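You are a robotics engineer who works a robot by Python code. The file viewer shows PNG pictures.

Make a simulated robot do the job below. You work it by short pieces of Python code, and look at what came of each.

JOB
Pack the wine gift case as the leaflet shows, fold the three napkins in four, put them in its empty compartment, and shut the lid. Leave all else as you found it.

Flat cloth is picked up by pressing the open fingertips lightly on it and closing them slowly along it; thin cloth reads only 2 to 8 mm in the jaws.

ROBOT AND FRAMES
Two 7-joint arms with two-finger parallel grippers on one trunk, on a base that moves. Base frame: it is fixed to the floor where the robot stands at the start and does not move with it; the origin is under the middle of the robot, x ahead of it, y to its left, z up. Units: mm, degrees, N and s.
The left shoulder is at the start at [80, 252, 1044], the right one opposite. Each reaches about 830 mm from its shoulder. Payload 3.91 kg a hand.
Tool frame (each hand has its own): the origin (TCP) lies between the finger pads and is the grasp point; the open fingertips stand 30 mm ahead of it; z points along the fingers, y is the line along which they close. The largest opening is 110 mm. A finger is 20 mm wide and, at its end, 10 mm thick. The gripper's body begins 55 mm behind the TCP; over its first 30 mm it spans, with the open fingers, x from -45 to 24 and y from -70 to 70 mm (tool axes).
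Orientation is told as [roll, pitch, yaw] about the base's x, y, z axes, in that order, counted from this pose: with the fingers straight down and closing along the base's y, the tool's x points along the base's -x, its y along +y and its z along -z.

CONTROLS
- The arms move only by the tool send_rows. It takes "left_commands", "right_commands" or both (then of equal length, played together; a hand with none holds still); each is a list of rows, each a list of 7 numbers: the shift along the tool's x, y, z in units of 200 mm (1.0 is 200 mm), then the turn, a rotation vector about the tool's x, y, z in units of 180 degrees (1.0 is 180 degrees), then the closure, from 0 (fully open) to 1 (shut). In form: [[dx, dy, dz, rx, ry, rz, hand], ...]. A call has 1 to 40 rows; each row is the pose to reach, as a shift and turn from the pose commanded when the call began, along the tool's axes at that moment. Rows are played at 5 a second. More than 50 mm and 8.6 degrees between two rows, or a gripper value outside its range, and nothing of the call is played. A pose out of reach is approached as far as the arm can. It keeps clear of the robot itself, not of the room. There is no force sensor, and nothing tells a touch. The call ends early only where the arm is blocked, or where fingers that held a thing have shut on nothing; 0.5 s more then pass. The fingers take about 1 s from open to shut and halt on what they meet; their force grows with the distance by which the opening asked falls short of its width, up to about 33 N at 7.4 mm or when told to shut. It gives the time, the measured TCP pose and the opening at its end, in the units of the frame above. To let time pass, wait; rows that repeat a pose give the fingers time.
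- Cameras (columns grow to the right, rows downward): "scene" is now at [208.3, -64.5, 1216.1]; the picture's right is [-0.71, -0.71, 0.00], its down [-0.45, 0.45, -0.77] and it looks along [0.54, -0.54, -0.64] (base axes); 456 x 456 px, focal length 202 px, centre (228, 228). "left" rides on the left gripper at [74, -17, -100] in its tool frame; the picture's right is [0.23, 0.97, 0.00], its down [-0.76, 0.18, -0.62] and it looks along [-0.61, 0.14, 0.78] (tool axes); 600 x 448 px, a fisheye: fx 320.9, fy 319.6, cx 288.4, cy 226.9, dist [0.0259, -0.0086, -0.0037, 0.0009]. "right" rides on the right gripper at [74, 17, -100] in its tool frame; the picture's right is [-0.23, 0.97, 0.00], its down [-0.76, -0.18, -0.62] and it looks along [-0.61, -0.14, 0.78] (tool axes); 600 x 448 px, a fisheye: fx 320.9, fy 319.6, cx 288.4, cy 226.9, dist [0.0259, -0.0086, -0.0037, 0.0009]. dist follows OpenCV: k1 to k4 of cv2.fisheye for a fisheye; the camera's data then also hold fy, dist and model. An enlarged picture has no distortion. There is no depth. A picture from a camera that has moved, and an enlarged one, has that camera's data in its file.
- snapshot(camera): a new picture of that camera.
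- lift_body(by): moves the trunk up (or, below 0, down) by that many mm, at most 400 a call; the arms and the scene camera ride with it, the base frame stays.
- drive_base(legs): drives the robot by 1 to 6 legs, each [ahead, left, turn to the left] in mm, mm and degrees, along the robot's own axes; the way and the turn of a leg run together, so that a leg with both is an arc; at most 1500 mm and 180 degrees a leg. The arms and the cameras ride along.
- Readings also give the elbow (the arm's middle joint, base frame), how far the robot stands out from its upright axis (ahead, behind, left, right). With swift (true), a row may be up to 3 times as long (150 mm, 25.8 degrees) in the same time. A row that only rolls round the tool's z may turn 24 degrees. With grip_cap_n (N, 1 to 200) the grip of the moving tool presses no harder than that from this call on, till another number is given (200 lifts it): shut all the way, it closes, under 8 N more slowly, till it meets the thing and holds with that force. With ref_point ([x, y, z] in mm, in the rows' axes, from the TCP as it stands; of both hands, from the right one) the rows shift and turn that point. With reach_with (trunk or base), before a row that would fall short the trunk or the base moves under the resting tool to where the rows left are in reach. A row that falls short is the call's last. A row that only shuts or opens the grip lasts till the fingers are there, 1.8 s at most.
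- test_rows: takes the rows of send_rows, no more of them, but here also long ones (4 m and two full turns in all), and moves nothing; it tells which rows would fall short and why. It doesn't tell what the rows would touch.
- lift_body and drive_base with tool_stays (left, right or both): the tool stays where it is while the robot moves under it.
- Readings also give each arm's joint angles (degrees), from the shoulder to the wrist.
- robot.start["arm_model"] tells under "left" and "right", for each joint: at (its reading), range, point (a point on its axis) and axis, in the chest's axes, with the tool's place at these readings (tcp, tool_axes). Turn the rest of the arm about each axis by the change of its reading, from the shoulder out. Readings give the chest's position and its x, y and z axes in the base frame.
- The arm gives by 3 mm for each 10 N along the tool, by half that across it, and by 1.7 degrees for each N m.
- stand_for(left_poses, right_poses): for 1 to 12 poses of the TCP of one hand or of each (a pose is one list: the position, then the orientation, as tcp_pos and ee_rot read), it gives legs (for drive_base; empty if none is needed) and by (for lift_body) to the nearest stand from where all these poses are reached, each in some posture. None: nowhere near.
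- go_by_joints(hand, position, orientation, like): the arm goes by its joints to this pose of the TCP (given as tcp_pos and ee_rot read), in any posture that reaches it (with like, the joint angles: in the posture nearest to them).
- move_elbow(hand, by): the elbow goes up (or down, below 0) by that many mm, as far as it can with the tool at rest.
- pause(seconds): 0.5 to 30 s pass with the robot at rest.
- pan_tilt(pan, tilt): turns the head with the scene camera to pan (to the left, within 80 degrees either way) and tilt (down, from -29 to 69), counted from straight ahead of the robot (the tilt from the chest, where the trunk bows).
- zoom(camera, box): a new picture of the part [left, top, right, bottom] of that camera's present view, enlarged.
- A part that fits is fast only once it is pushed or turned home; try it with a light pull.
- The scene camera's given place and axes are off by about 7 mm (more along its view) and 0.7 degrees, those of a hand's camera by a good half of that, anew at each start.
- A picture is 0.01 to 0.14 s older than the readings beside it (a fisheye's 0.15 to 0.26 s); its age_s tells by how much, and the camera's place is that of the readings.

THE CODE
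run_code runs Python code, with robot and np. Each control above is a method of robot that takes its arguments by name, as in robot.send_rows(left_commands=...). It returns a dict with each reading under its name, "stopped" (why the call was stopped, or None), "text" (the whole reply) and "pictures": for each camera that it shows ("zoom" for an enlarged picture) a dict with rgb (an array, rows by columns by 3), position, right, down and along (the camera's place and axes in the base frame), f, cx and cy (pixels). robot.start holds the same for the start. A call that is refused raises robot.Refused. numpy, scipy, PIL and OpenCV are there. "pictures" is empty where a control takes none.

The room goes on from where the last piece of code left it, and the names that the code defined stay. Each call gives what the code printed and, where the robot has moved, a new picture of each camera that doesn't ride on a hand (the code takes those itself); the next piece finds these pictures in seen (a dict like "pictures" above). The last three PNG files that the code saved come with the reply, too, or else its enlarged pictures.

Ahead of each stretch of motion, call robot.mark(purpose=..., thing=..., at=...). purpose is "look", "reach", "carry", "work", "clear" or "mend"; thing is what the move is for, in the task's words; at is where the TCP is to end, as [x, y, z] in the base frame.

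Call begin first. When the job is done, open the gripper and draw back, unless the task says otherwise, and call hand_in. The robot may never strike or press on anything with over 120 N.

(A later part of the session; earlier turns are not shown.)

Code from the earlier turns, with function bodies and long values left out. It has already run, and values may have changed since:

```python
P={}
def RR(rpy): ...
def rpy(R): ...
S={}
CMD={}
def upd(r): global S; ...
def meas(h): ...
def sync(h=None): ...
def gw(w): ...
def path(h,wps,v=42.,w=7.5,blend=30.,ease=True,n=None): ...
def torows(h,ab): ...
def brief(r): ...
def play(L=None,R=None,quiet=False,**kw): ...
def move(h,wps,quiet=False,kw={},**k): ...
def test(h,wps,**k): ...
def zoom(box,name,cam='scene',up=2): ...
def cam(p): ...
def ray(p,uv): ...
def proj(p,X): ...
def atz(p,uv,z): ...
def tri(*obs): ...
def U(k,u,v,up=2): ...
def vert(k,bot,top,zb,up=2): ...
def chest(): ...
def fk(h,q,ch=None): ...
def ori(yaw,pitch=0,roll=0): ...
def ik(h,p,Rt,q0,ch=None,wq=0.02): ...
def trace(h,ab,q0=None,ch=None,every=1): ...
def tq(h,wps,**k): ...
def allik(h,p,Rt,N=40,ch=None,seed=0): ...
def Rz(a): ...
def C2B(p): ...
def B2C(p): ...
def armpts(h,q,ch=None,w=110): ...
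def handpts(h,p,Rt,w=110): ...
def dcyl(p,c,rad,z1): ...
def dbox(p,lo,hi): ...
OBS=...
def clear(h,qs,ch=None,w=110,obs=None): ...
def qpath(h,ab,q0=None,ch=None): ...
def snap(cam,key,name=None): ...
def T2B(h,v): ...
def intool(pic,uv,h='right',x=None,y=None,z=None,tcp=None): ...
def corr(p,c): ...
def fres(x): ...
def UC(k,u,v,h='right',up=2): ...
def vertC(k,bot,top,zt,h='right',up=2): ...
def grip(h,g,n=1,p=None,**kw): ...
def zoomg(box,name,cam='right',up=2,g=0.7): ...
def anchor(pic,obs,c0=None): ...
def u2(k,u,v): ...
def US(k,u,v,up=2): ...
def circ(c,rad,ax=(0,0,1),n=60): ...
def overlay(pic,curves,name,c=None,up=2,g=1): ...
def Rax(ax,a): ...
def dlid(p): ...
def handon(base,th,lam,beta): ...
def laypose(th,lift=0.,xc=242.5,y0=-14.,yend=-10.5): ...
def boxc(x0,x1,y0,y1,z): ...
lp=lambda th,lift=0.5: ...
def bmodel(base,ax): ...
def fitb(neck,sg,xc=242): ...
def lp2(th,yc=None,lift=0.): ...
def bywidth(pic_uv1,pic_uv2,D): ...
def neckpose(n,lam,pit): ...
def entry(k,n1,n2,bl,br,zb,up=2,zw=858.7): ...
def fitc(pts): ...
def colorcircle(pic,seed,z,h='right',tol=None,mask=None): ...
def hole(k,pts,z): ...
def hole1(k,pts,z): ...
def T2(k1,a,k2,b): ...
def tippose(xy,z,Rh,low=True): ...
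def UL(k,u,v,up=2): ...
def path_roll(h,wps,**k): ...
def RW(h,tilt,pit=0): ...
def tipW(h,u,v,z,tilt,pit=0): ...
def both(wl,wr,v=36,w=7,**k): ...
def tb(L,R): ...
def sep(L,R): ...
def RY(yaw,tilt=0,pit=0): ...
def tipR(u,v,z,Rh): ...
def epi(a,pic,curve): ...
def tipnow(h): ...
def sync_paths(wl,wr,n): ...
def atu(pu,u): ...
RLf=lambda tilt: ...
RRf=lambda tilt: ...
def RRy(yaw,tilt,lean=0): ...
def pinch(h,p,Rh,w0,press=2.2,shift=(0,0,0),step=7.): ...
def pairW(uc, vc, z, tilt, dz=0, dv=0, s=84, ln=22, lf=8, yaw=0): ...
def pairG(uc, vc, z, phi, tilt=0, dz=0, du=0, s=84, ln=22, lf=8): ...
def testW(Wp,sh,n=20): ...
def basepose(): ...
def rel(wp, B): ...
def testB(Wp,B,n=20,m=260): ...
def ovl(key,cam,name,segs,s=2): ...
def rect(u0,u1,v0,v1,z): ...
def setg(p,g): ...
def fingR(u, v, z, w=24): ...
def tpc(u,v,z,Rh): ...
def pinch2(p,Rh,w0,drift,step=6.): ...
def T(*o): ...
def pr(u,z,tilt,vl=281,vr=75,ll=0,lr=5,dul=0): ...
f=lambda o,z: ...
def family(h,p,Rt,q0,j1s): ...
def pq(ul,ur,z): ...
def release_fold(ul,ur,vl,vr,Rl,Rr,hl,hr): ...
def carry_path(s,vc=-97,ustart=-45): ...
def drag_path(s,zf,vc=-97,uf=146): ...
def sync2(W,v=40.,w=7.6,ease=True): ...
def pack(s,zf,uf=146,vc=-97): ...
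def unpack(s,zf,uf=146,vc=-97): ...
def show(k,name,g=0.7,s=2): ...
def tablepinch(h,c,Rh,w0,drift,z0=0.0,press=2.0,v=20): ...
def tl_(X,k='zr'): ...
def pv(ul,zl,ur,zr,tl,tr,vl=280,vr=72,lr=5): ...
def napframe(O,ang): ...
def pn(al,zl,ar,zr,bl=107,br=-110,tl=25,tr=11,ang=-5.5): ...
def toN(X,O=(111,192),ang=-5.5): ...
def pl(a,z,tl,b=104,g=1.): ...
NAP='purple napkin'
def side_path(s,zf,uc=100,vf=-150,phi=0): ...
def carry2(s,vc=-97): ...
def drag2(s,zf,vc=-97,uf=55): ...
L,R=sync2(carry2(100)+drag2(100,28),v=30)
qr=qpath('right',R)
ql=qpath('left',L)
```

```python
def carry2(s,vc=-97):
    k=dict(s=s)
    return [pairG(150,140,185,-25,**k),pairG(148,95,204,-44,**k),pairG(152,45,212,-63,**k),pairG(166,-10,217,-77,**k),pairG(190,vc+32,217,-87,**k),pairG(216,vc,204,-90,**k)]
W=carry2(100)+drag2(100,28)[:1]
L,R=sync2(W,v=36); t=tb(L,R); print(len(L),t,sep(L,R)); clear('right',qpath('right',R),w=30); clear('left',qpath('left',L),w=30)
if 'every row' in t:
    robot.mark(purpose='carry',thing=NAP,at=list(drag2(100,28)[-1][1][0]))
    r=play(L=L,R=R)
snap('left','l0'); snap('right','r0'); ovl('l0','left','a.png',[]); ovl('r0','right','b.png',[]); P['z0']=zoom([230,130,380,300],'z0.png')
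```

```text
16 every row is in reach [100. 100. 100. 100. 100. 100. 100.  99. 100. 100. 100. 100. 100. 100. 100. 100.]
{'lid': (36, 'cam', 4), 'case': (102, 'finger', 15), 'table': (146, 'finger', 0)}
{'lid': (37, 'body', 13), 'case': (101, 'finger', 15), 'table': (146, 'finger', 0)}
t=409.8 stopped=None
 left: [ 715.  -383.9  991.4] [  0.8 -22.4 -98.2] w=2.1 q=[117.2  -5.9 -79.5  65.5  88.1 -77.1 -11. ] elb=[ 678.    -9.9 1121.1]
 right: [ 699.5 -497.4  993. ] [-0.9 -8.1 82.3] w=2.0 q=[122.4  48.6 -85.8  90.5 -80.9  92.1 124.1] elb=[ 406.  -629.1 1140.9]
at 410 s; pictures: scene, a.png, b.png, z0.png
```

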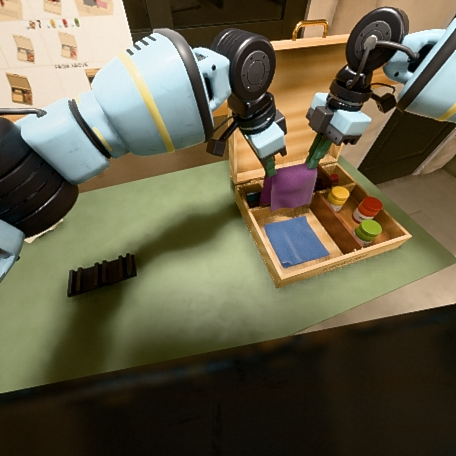

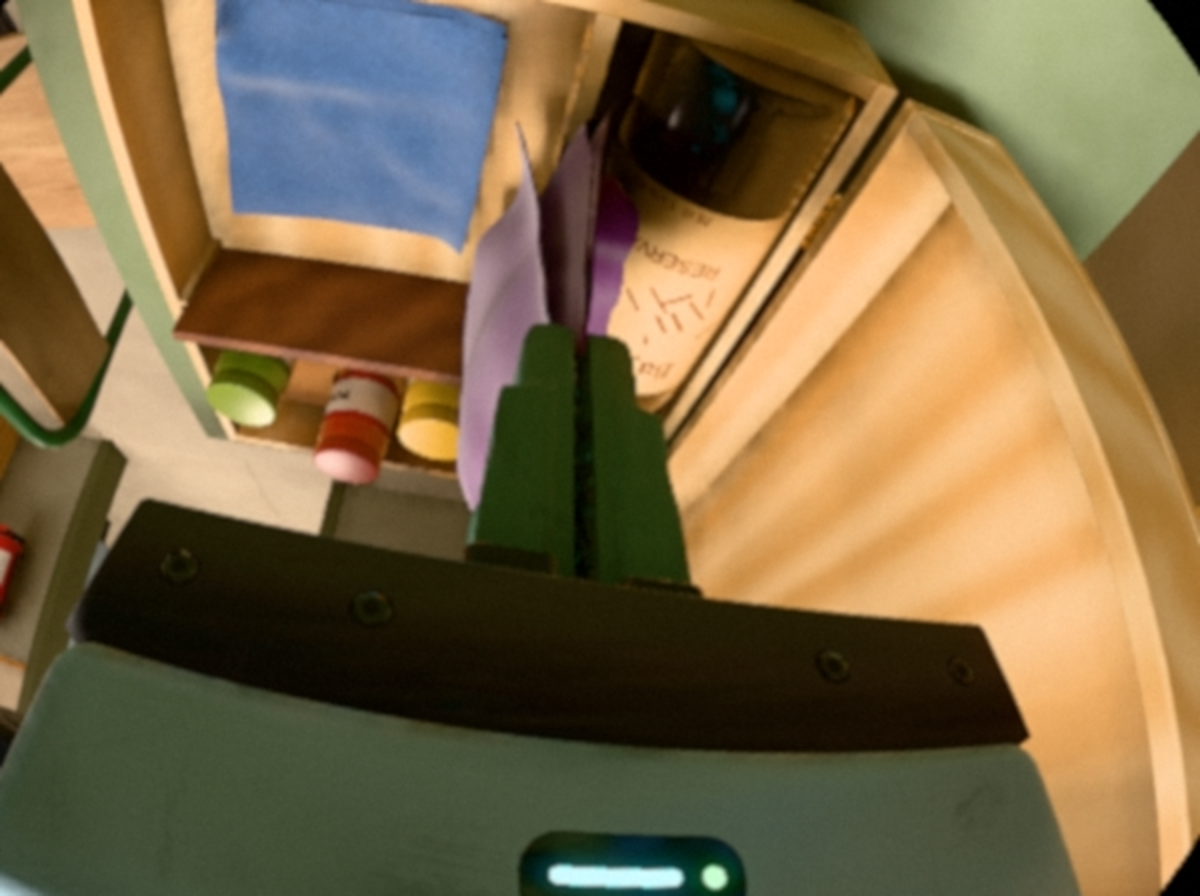

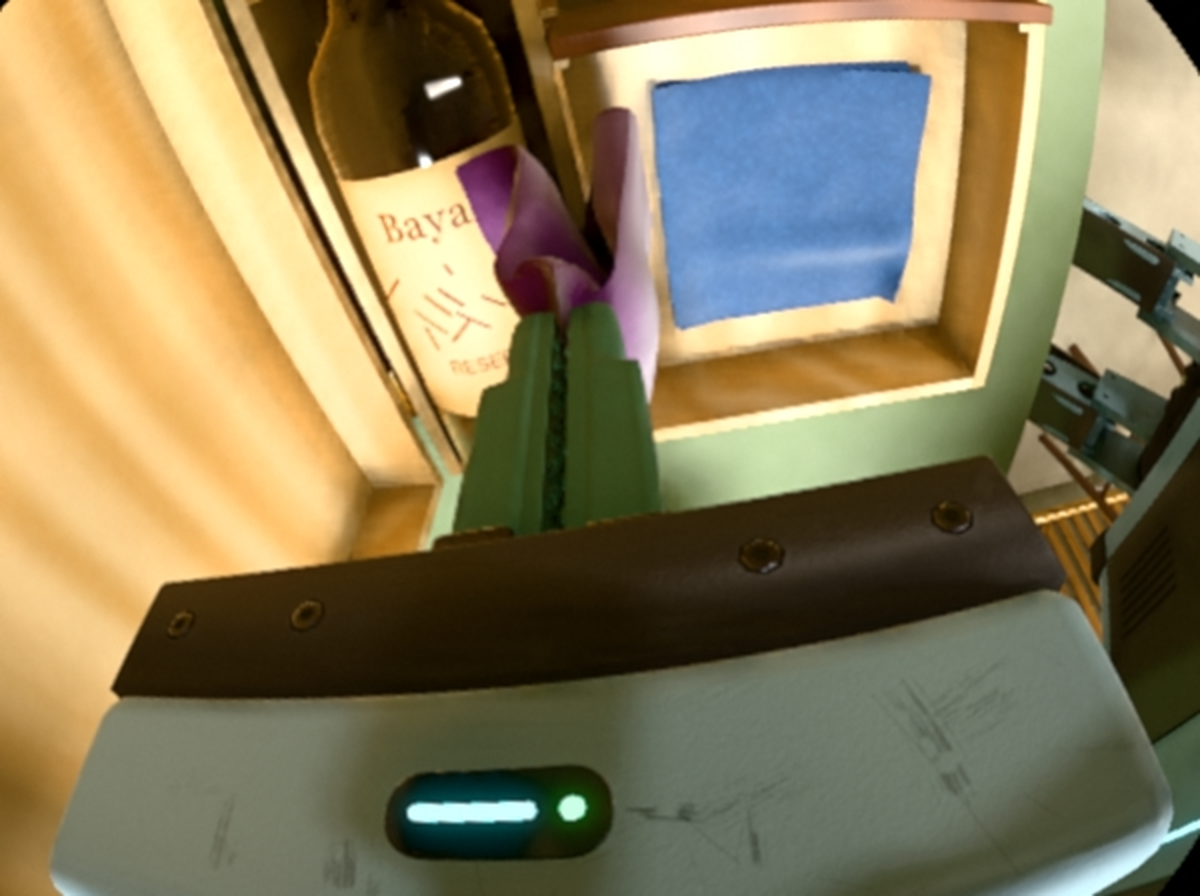

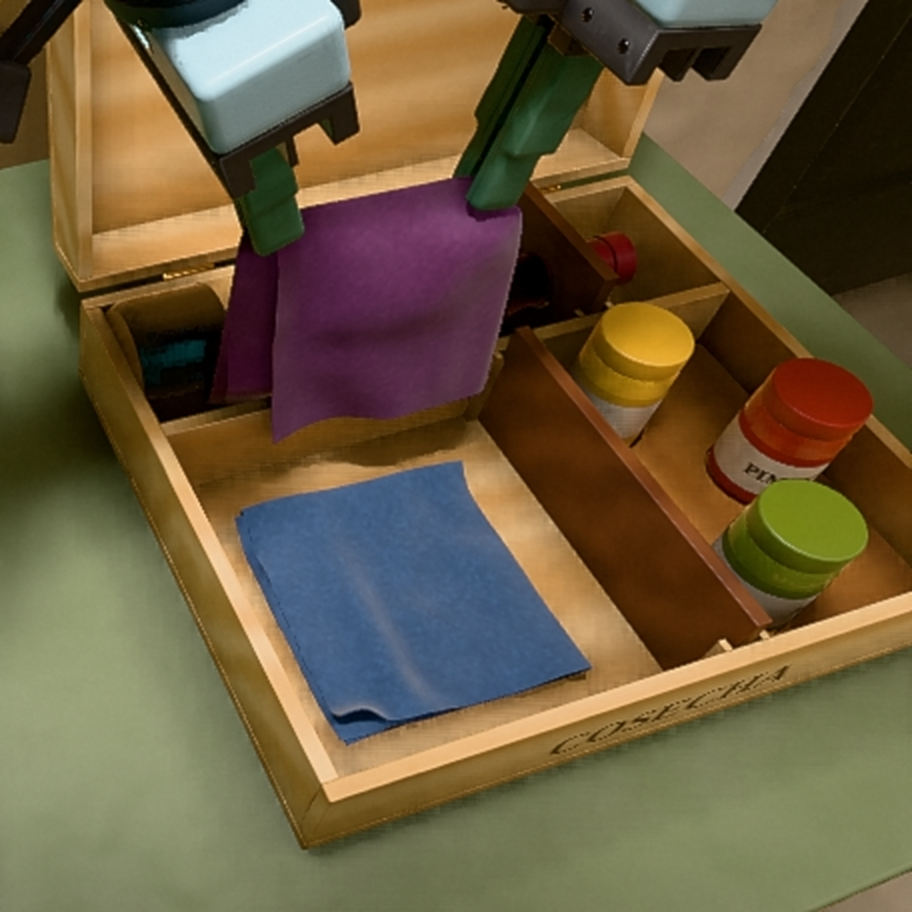

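```python
k=dict(s=100)
W=[pairG(188,-97,156,-90,13,**k),pairG(172,-97,136,-90,27,**k)]
rest=[pairG(145,-97,108,-90,27,**k),pairG(115,-97,76,-90,22,**k),pairG(85,-97,46,-90,14,**k),pairG(55,-97,28,-90,7,**k)]
L,R=sync2(W+rest,v=26); t=tb(L,R); print(len(L),t); qr=qpath('right',R); ql=qpath('left',L)
print([round(fk('right',q)[2][3][2]) for q in qr]); print([round(fk('left',q)[2][3][2]) for q in ql]); print(np.round(qr)[:,6],np.round(qr)[:,3])
L,R=sync2(W,v=26)
if 'every row' in t and min(fk('right',q)[2][3][2] for q in qr)>1000: r=play(L=L,R=R)
snap('left','l0'); snap('right','r0'); ovl('l0','left','a.png',[]); ovl('r0','right','b.png',[]); P['z0']=zoom([230,130,380,300],'z0.png')
```

```text
11 every row is in reach
[1138, 1132, 1125, 1116, 1111, 1107, 1104, 1100, 1097, 1095, 1095]
[1123, 1125, 1126, 1125, 1116, 1105, 1092, 1077, 1062, 1052, 1048]
[126. 128. 131. 135. 137. 138. 138. 138. 137. 137. 137.] [ 95. 104. 112. 120. 124. 126. 127. 127. 127. 127. 127.]
t=411.8 stopped=None
 left: [ 675.1 -378.3  959.8] [  28.4  -19.8 -108.4] w=2.1 q=[120.3  -3.4 -92.6  90.3  61.3 -71.   12.6] elb=[ 684.     3.  1130.9]
 right: [ 658.9 -491.4  961.9] [-27.   -7.1  85.9] w=2.0 q=[ 115.4   66.8  -84.9  120.3 -103.2   68.1  135.3] elb=[ 307.9 -666.9 1115. ]
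at 412 s; pictures: scene, a.png, b.png, z0.png
```

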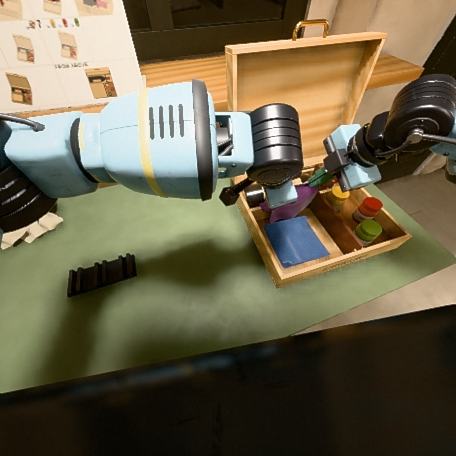

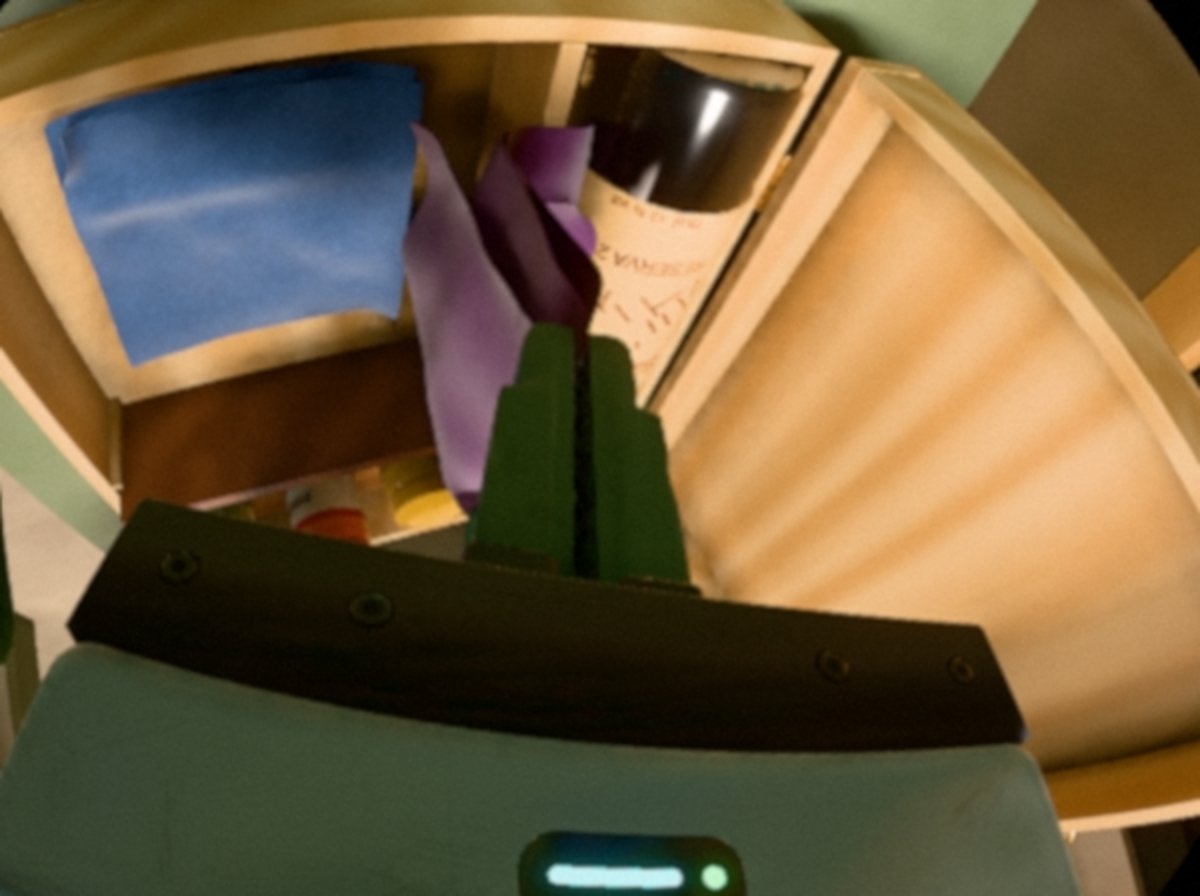

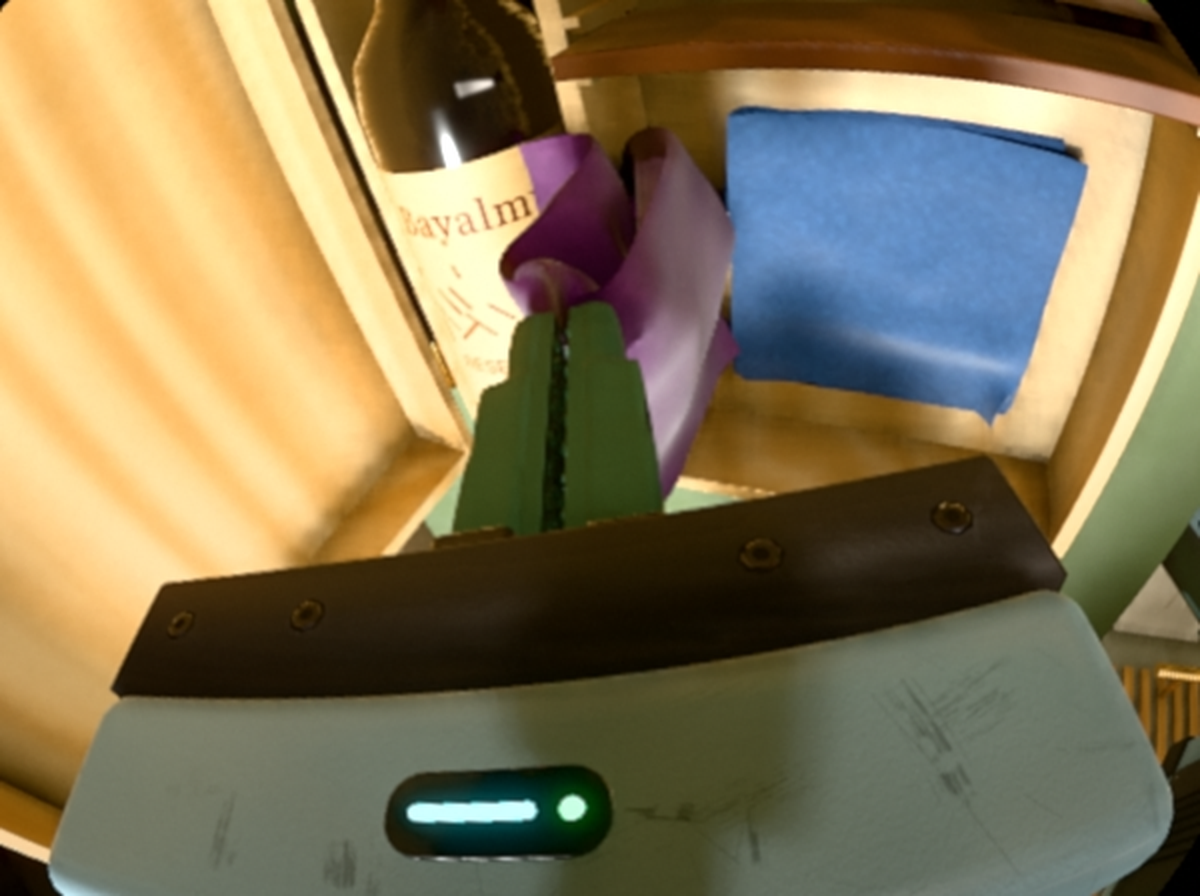

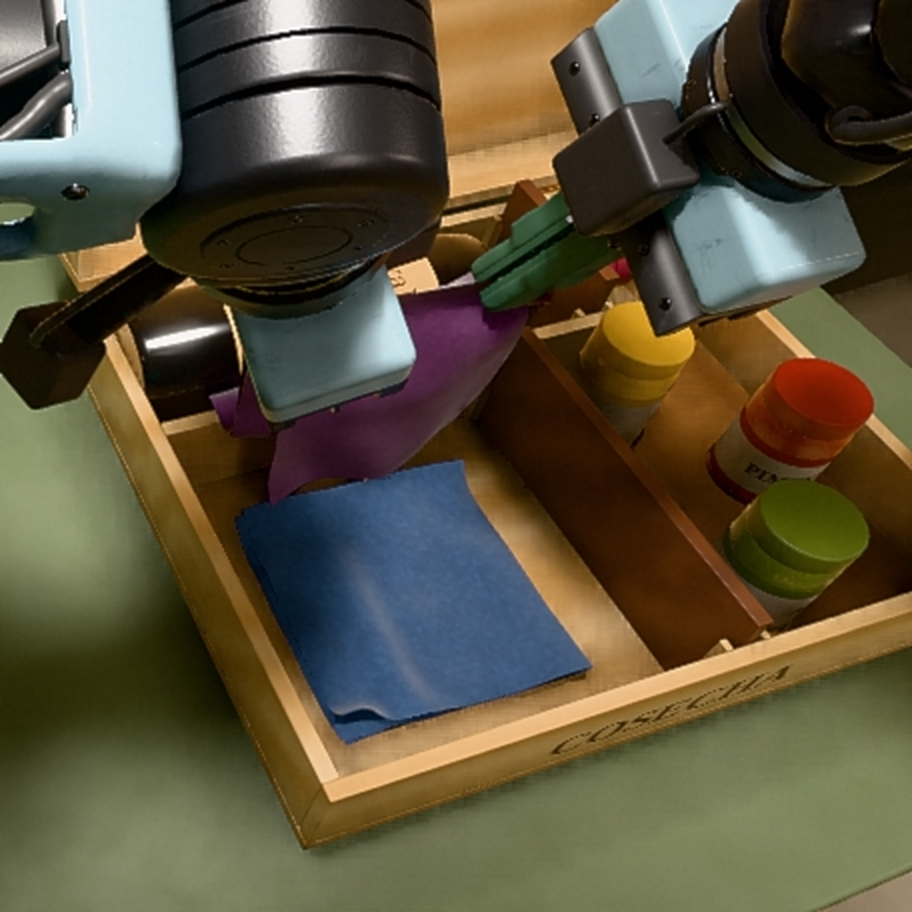

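```python
print(T(UL('l0',413,123),US('z0',271,503),UC('r0',738,350)))
print(T(UL('l0',405,245),US('z0',385,475)),T(UL('l0',592,127),US('z0',209,396)))
print('blue far',f(US('z0',236,520),14),f(US('z0',460,462),14),f(UL('l0',420,100),14),f(UL('l0',398,317),14))
```

```text
(array([162.7, -55.1,  21.2]), array([3.5, 1.6, 2.9]))
(array([ 160.8, -120.5,   16.3]), array([3.6, 3.6])) (array([209.2, -36.6,  57.8]), array([2.2, 2.2]))
blue far [163.4 -38.6  14. ] [ 160.7 -167.8   14. ] [163.3 -47.9  14. ] [ 155.2 -164.9   14. ]
at 412 s; pictures: none, as the robot has not moved
```

```python
W=[pairG(162,-97,123,-90,27,**k),pairG(140,-97,104,-90,26,**k),pairG(112,-97,76,-90,20,**k),pairG(82,-97,47,-90,12,**k),pairG(52,-97,29,-90,3,**k)]
L,R=sync2(W,v=22); t=tb(L,R); print(len(L),t)
if 'every row' in t: r=play(L=L,R=R)
snap('left','l0'); snap('right','r0'); ovl('l0','left','a.png',[]); ovl('r0','right','b.png',[]); P['z0']=zoom([250,190,360,300],'z0.png')
```

```text
9 every row is in reach
t=414.2 stopped=None
 left: [ 567.  -363.2  855.9] [  3.  -22.3 -99. ] w=2.1 q=[106.2  -4.5 -93.9  94.   67.9 -67.6  19.2] elb=[ 674.    -1.1 1048.9]
 right: [ 551.5 -477.1  857.7] [-3.1 -8.1 82.8] w=2.0 q=[108.4  70.7 -93.1 125.4 -96.5  73.8 135.8] elb=[ 283.8 -670.8 1094. ]
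at 414 s; pictures: scene, a.png, b.png, z0.png
```

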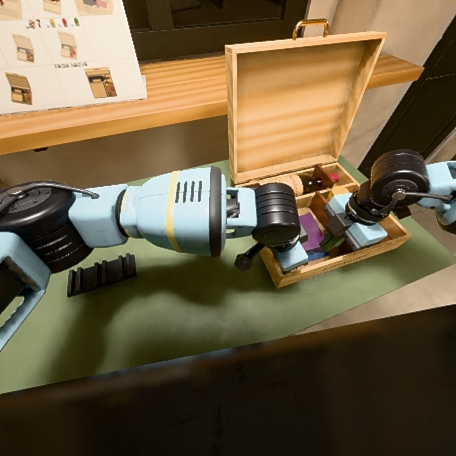

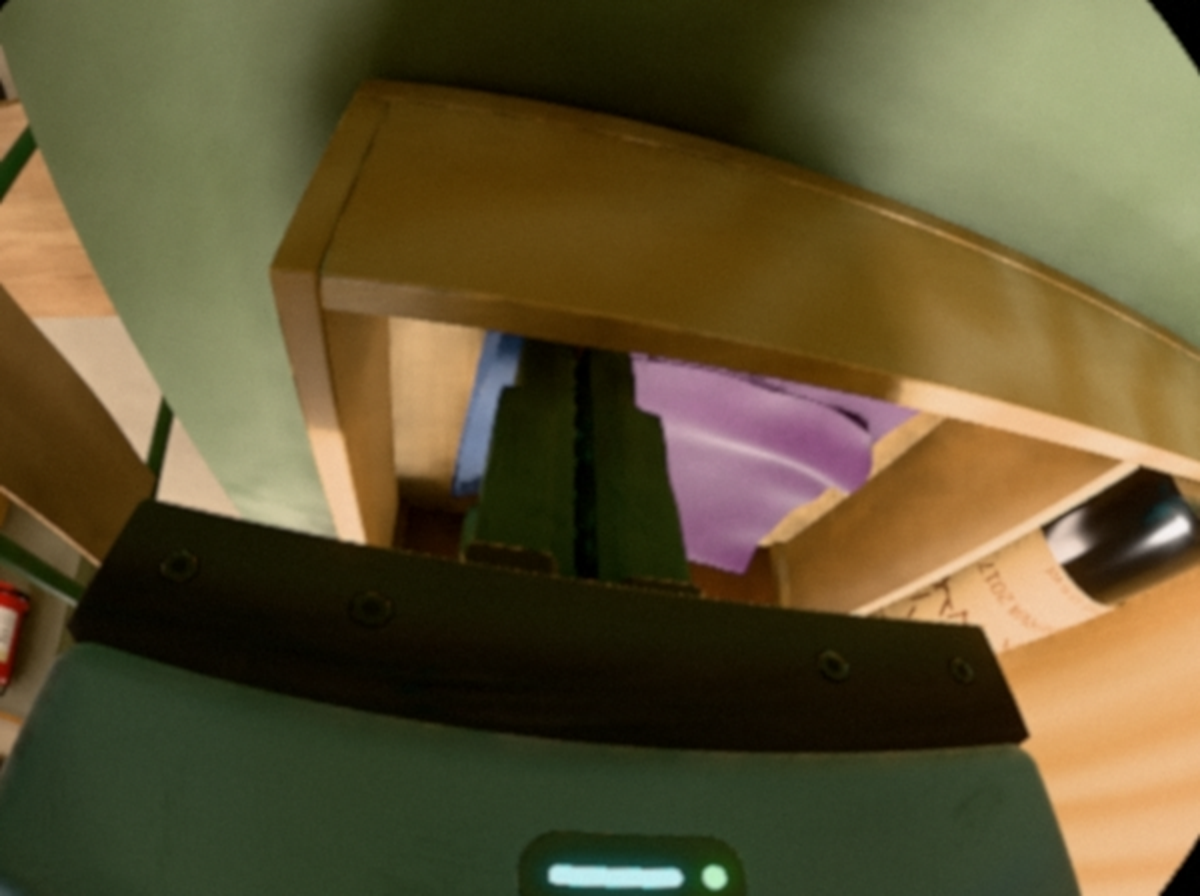

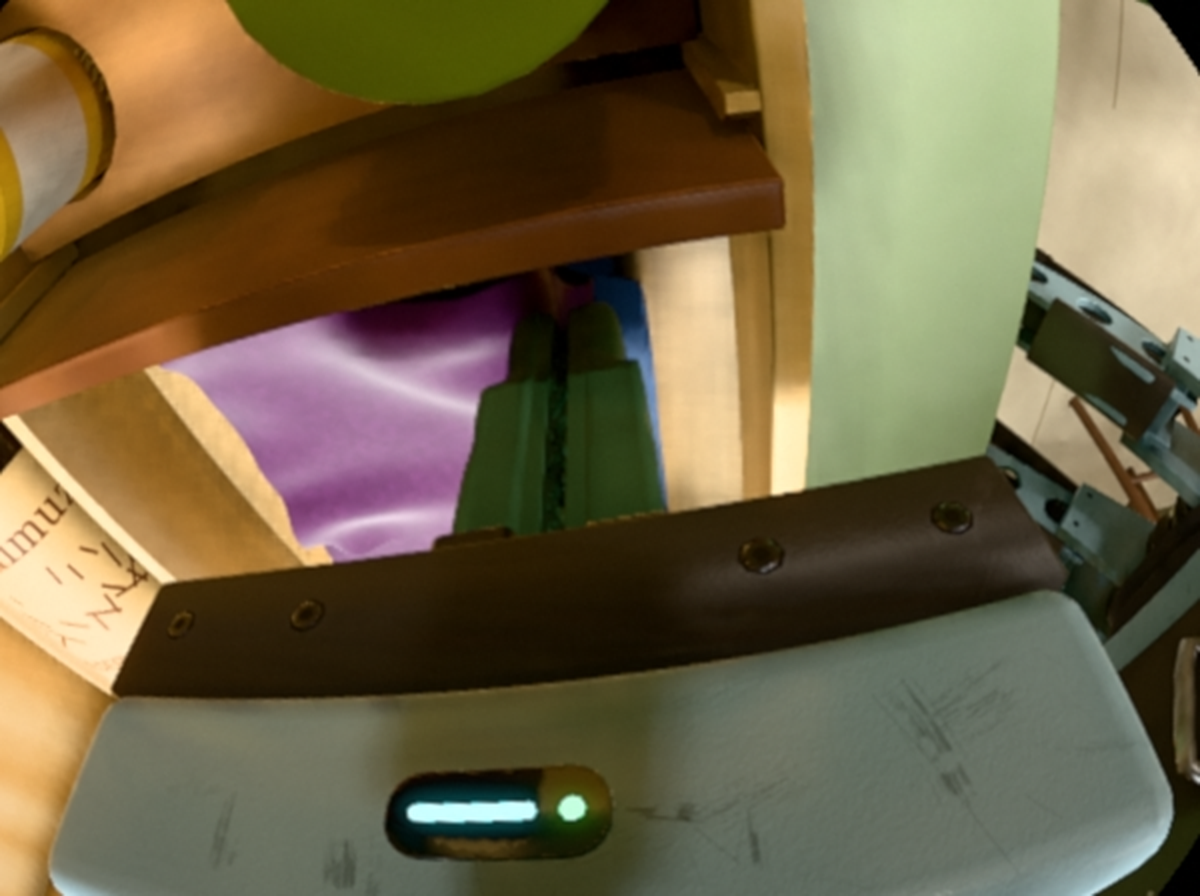

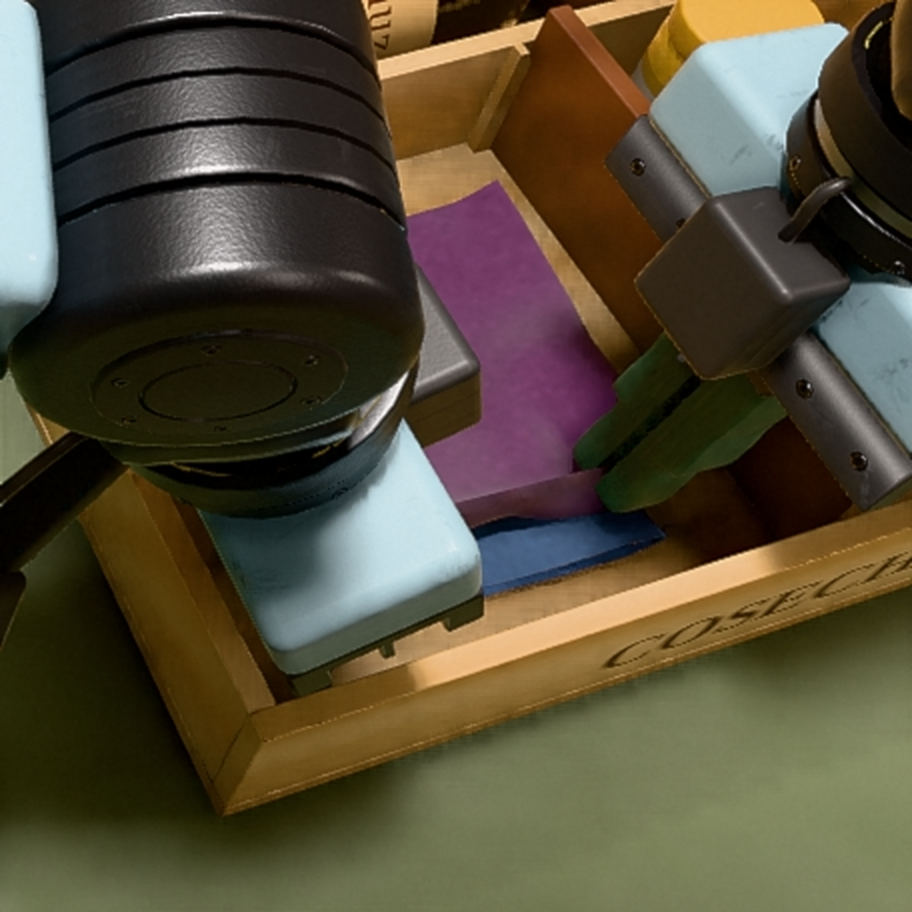

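```python
uf=52; zf=29
W=[setg(pairG(uf-du,-97,zf+dz,-90,3,s=100),gw(w_)) for du,dz,w_ in ((0.5,1.2,11),(1.5,2.5,20))]
robot.mark(purpose='clear',thing=NAP,at=list(pairG(60,-97,120,-90,0,s=120)[1][0]))
L=[a for a,b in W]; R=[b for a,b in W]
save={h:dict(CMD[h]) for h in CMD}; CMD['left']=dict(zip('pRg',L[-1])); CMD['right']=dict(zip('pRg',R[-1]))
W=[setg(p,gw(20)) for p in [pairG(uf-6,-97,zf+12,-90,1,s=100),pairG(uf-6,-99,68,-90,0,s=100)]]
W+=[((*tipR(62,-30,125,RY(-84,0,-18)),gw(22)),(*tipR(56,-150,115,RY(95,0,-6)),gw(26))),((*tipR(110,130,170,RY(-60,0,-12)),gw(26)),(*tipR(64,-155,135,RY(105,0,-6)),gw(32)))]
L2,R2=sync2(W,v=34); CMD.update(save); L+=L2; R+=R2
t=tb(L,R); print(len(L),t); print([round(fk('right',q)[2][3][2]) for q in qpath('right',R)])
if 'every row' in t: r=play(L=L,R=R)
P['z0']=zoom([250,190,360,300],'z0.png'); snap('right','r0'); ovl('r0','right','b.png',[])
```

```text
12 every row is in reach
[1095, 1095, 1100, 1109, 1117, 1121, 1123, 1125, 1126, 1126, 1126, 1126]
t=417.1 stopped=None
 left: [ 647.1 -200.   998.1] [ -0.1 -12.1 -68.1] w=26.0 q=[119.4  19.2 -80.3 113.5  87.1 -89.8  42.4] elb=[ 714.1  130.  1134. ]
 right: [ 565.8 -485.7  964. ] [ 0.  -6.  97.2] w=29.8 q=[118.3  67.  -84.5 120.6 -81.8  91.9 120.5] elb=[ 307.1 -668.  1125.2]
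at 417 s; pictures: scene, z0.png, b.png
```

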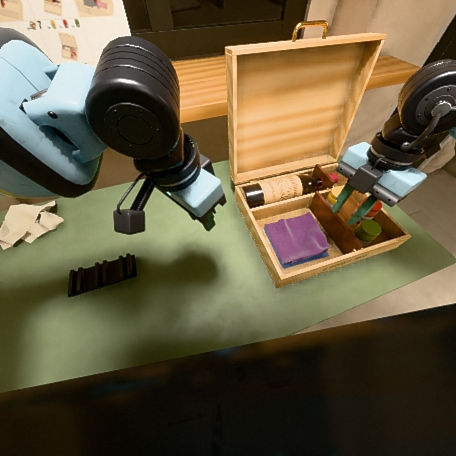

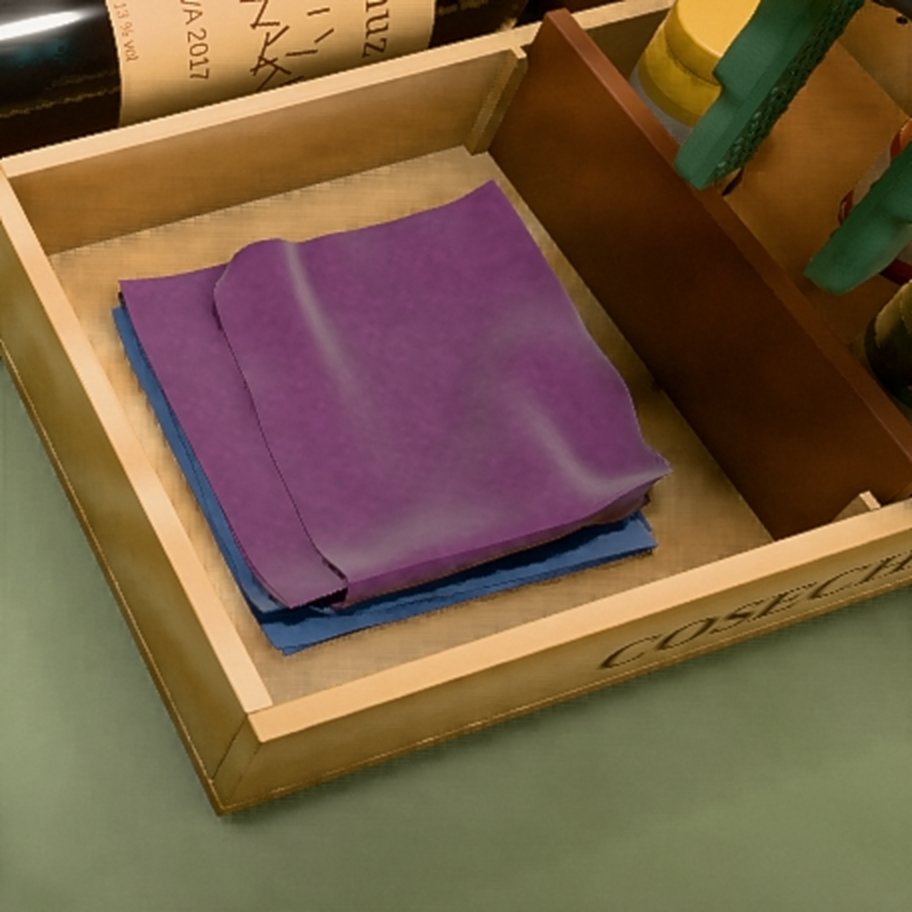

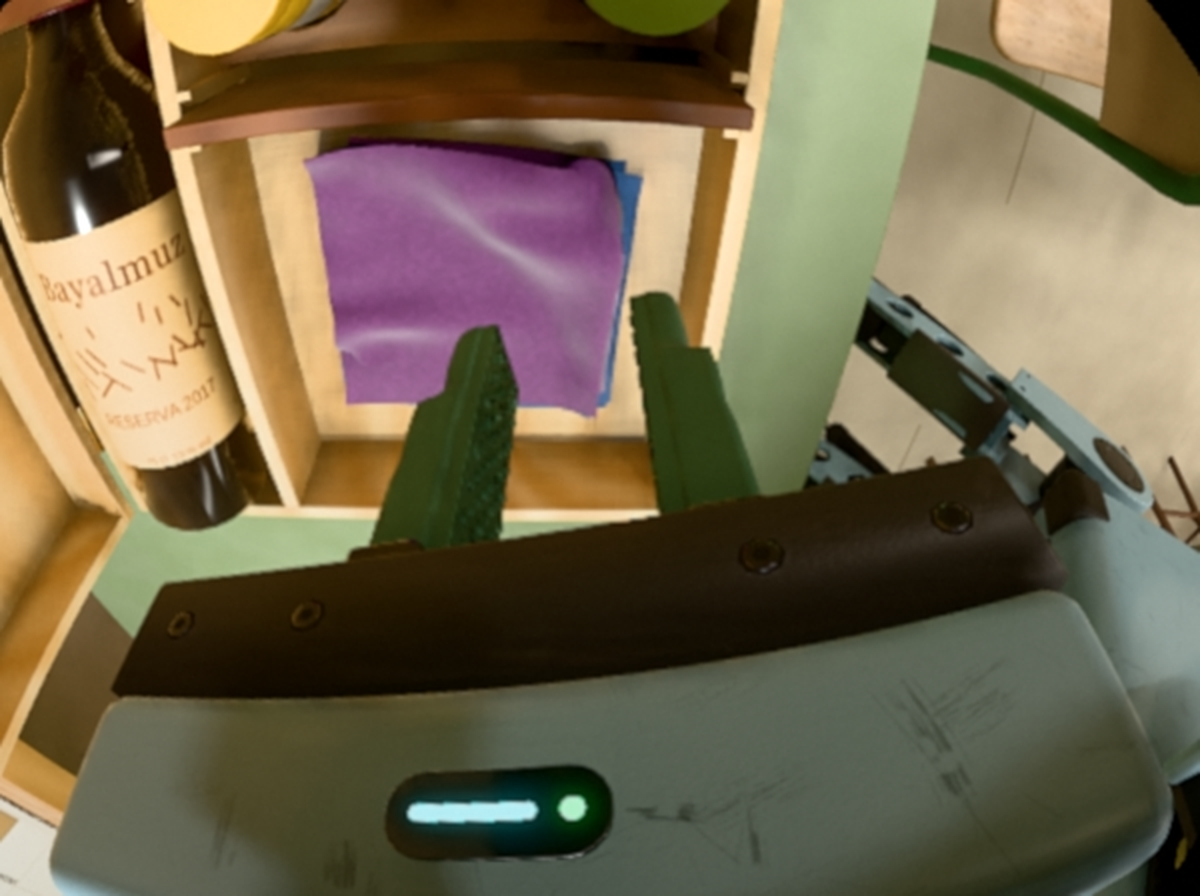

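```python
P['z1']=zoom([258,212,298,252],'z1.png'); P['zr']=zoomg([150,140,250,215],'zr.png',cam='right',g=0.7)
for nm,px,z in (('2nd corner',(120,281),22),('top corner',(217,325),24),('top bump',(265,240),34),('fold end',(493,181),24),('near top',(345,590),28),('near low',(290,608),22),('nearR',(668,468),28)): print(nm,f(US('z0',*px),z))
print(T(US('z0',120,281),UC('r0',347,403)),T(US('z0',493,181),UC('r0',306,161)))
```

```text
2nd corner [167.8 -41.4  22. ]
top corner [140.5 -63.   24. ]
top bump [160.6 -88.1  34. ]
fold end [ 165.3 -180.1   24. ]
near top [ 42.1 -54.6  28. ]
near low [ 44.2 -39.5  22. ]
nearR [  47.5 -167.1   28. ]
(array([169.7, -41.6,  21.8]), array([1.5, 1.5])) (array([ 159.9, -171.1,   36.2]), array([1.9, 1.9]))
at 417 s; pictures: z1.png, zr.png
```

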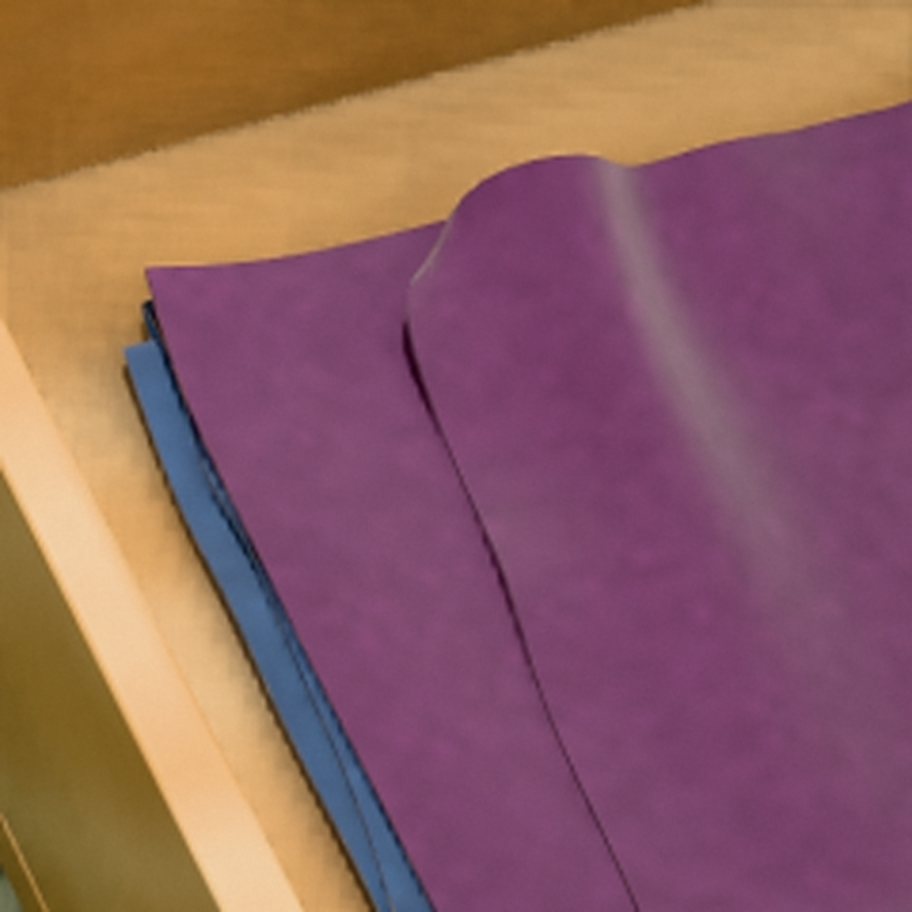

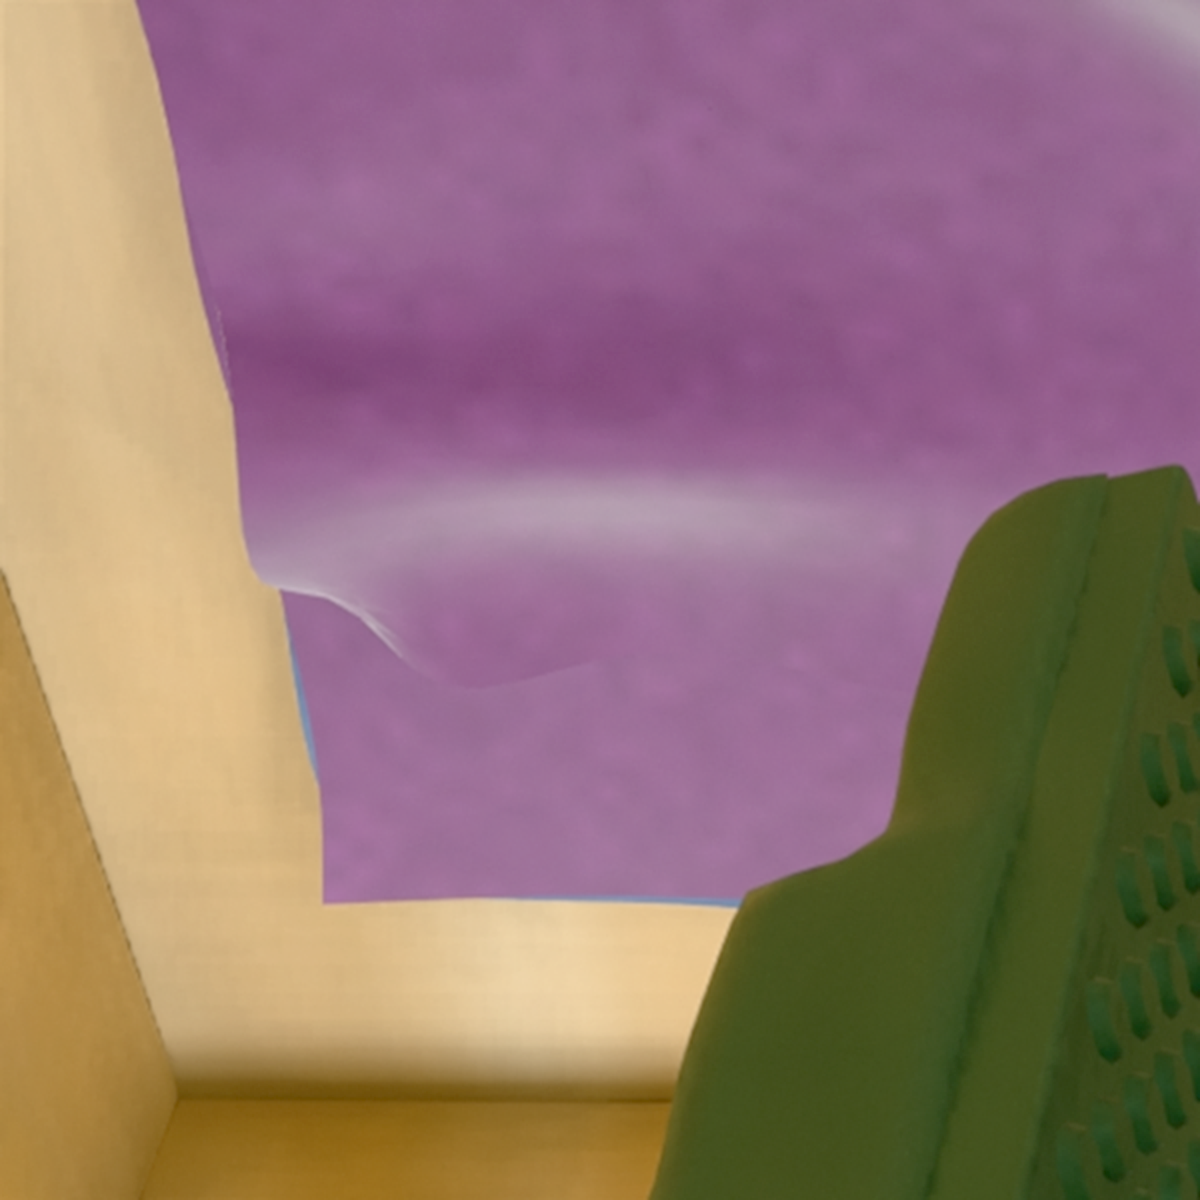

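```python
Rm=RY(60,0,0); g=gw(30); pm=tpc(134,-98,18,Rm)
R=path('right',[(tpc(118,-110,85,Rm),RY(66,0,-1),g),(pm+[0,0,22],Rm,g),(pm,Rm,g)],v=30,blend=15)
t=robot.test_rows(right_commands=torows('right',R))['text']; qs=qpath('right',R); print(t,[round(fk('right',q)[2][3][2]) for q in qs],np.round(qs)[:,6])
if 'every row' in t and min(fk('right',q)[2][3][2] for q in qs)>1020:
    robot.mark(purpose='mend',thing=NAP,at=list(pm)); r=play(R=R); print(meas('right')[0]-pm)
    P['zr']=zoomg([190,60,390,230],'zr.png',cam='right',g=0.6); P['z0']=zoom([250,190,360,300],'z0.png')
```

```text
every row is in reach [1124, 1122, 1120, 1117, 1114, 1111, 1104, 1093, 1076, 1072] [124. 132. 140. 147. 155. 163. 168. 172. 172. 172.]
t=419.5 stopped=None
 left: [ 647.  -200.3  998. ] [ -0.1 -12.  -67.7] w=26.0 q=[119.7  19.  -80.2 113.5  87.2 -90.1  43. ] elb=[ 714.1  129.1 1134.1]
 right: [ 642.7 -436.2  846.6] [ 0.   0.1 52.2] w=29.8 q=[110.5  48.4 -94.6 108.5 -98.3  81.9 172.4] elb=[ 406.  -628.1 1085. ]
[ 0.7  0.2 -0.2]
at 420 s; pictures: scene, zr.png, z0.png
```

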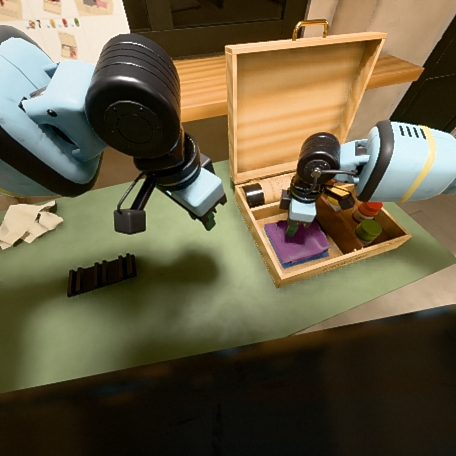

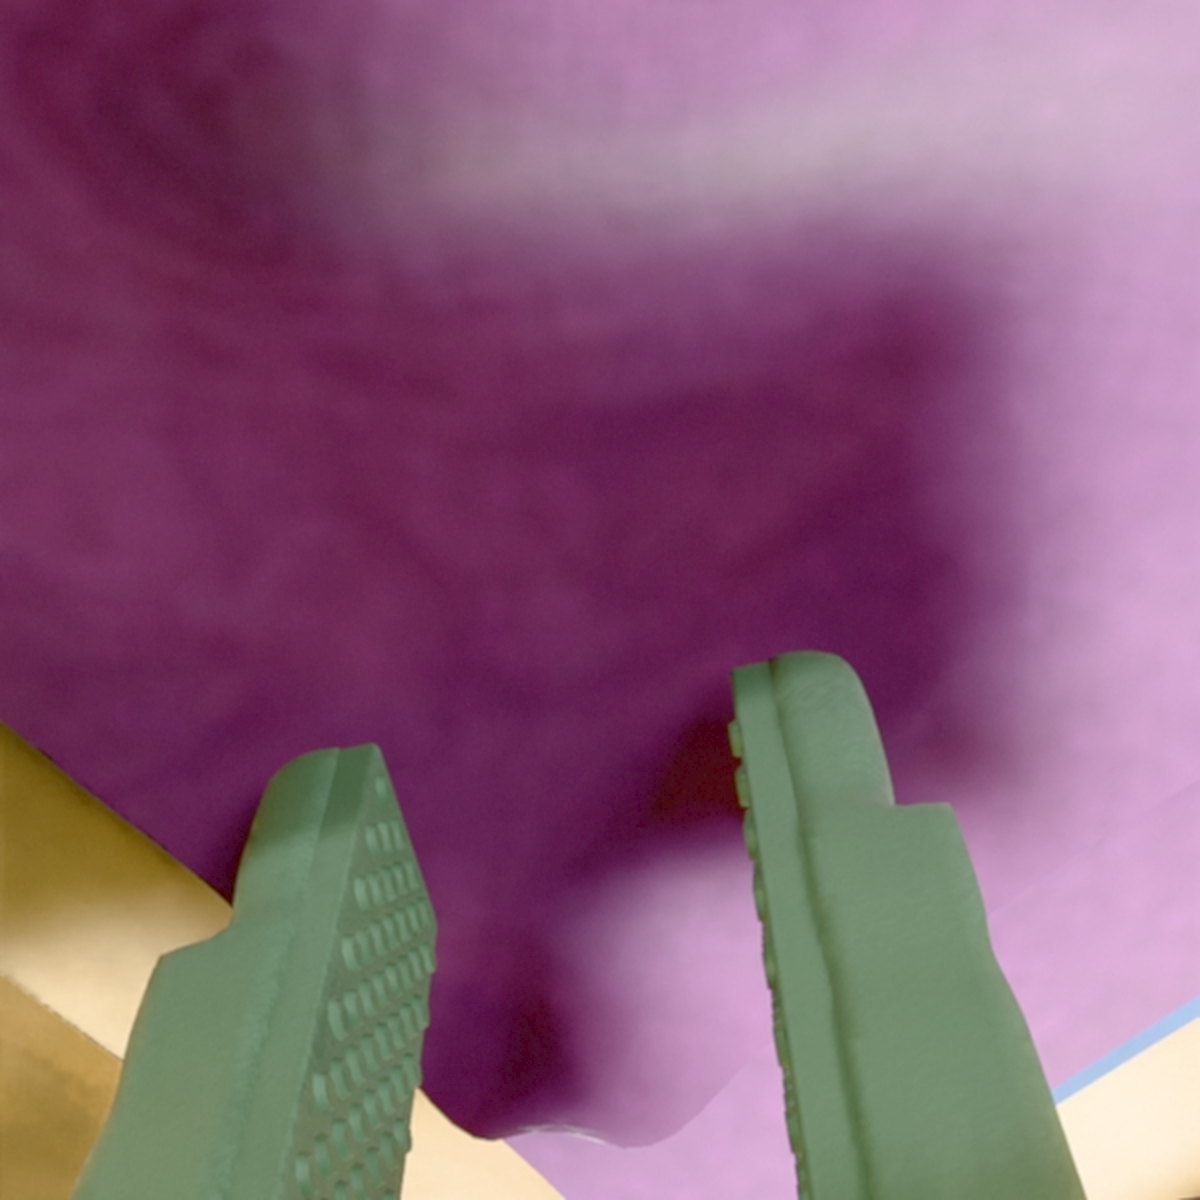

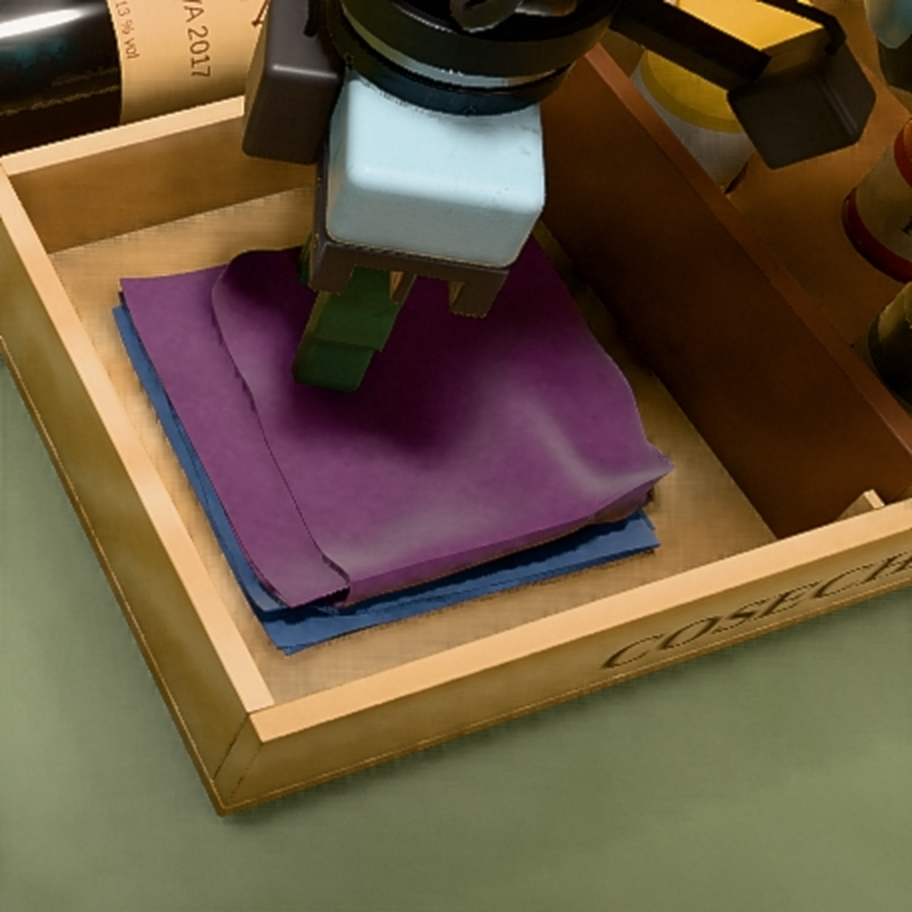

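```python
zz=18
for st in (3,2,1.5):
    zz-=st; pm=tpc(134,-98,zz,Rm); play(R=[(pm,Rm,g)],quiet=True); d=(meas('right')[0]-pm)[2]; print(zz,round(d,2))
    if d>0.6: break
P['zr']=zoomg([190,100,390,270],'zr.png',cam='right',g=0.6); P['z0']=zoom([258,205,318,265],'z0.png')
```

```text
15 1.1
at 420 s; pictures: scene, zr.png, z0.png
```

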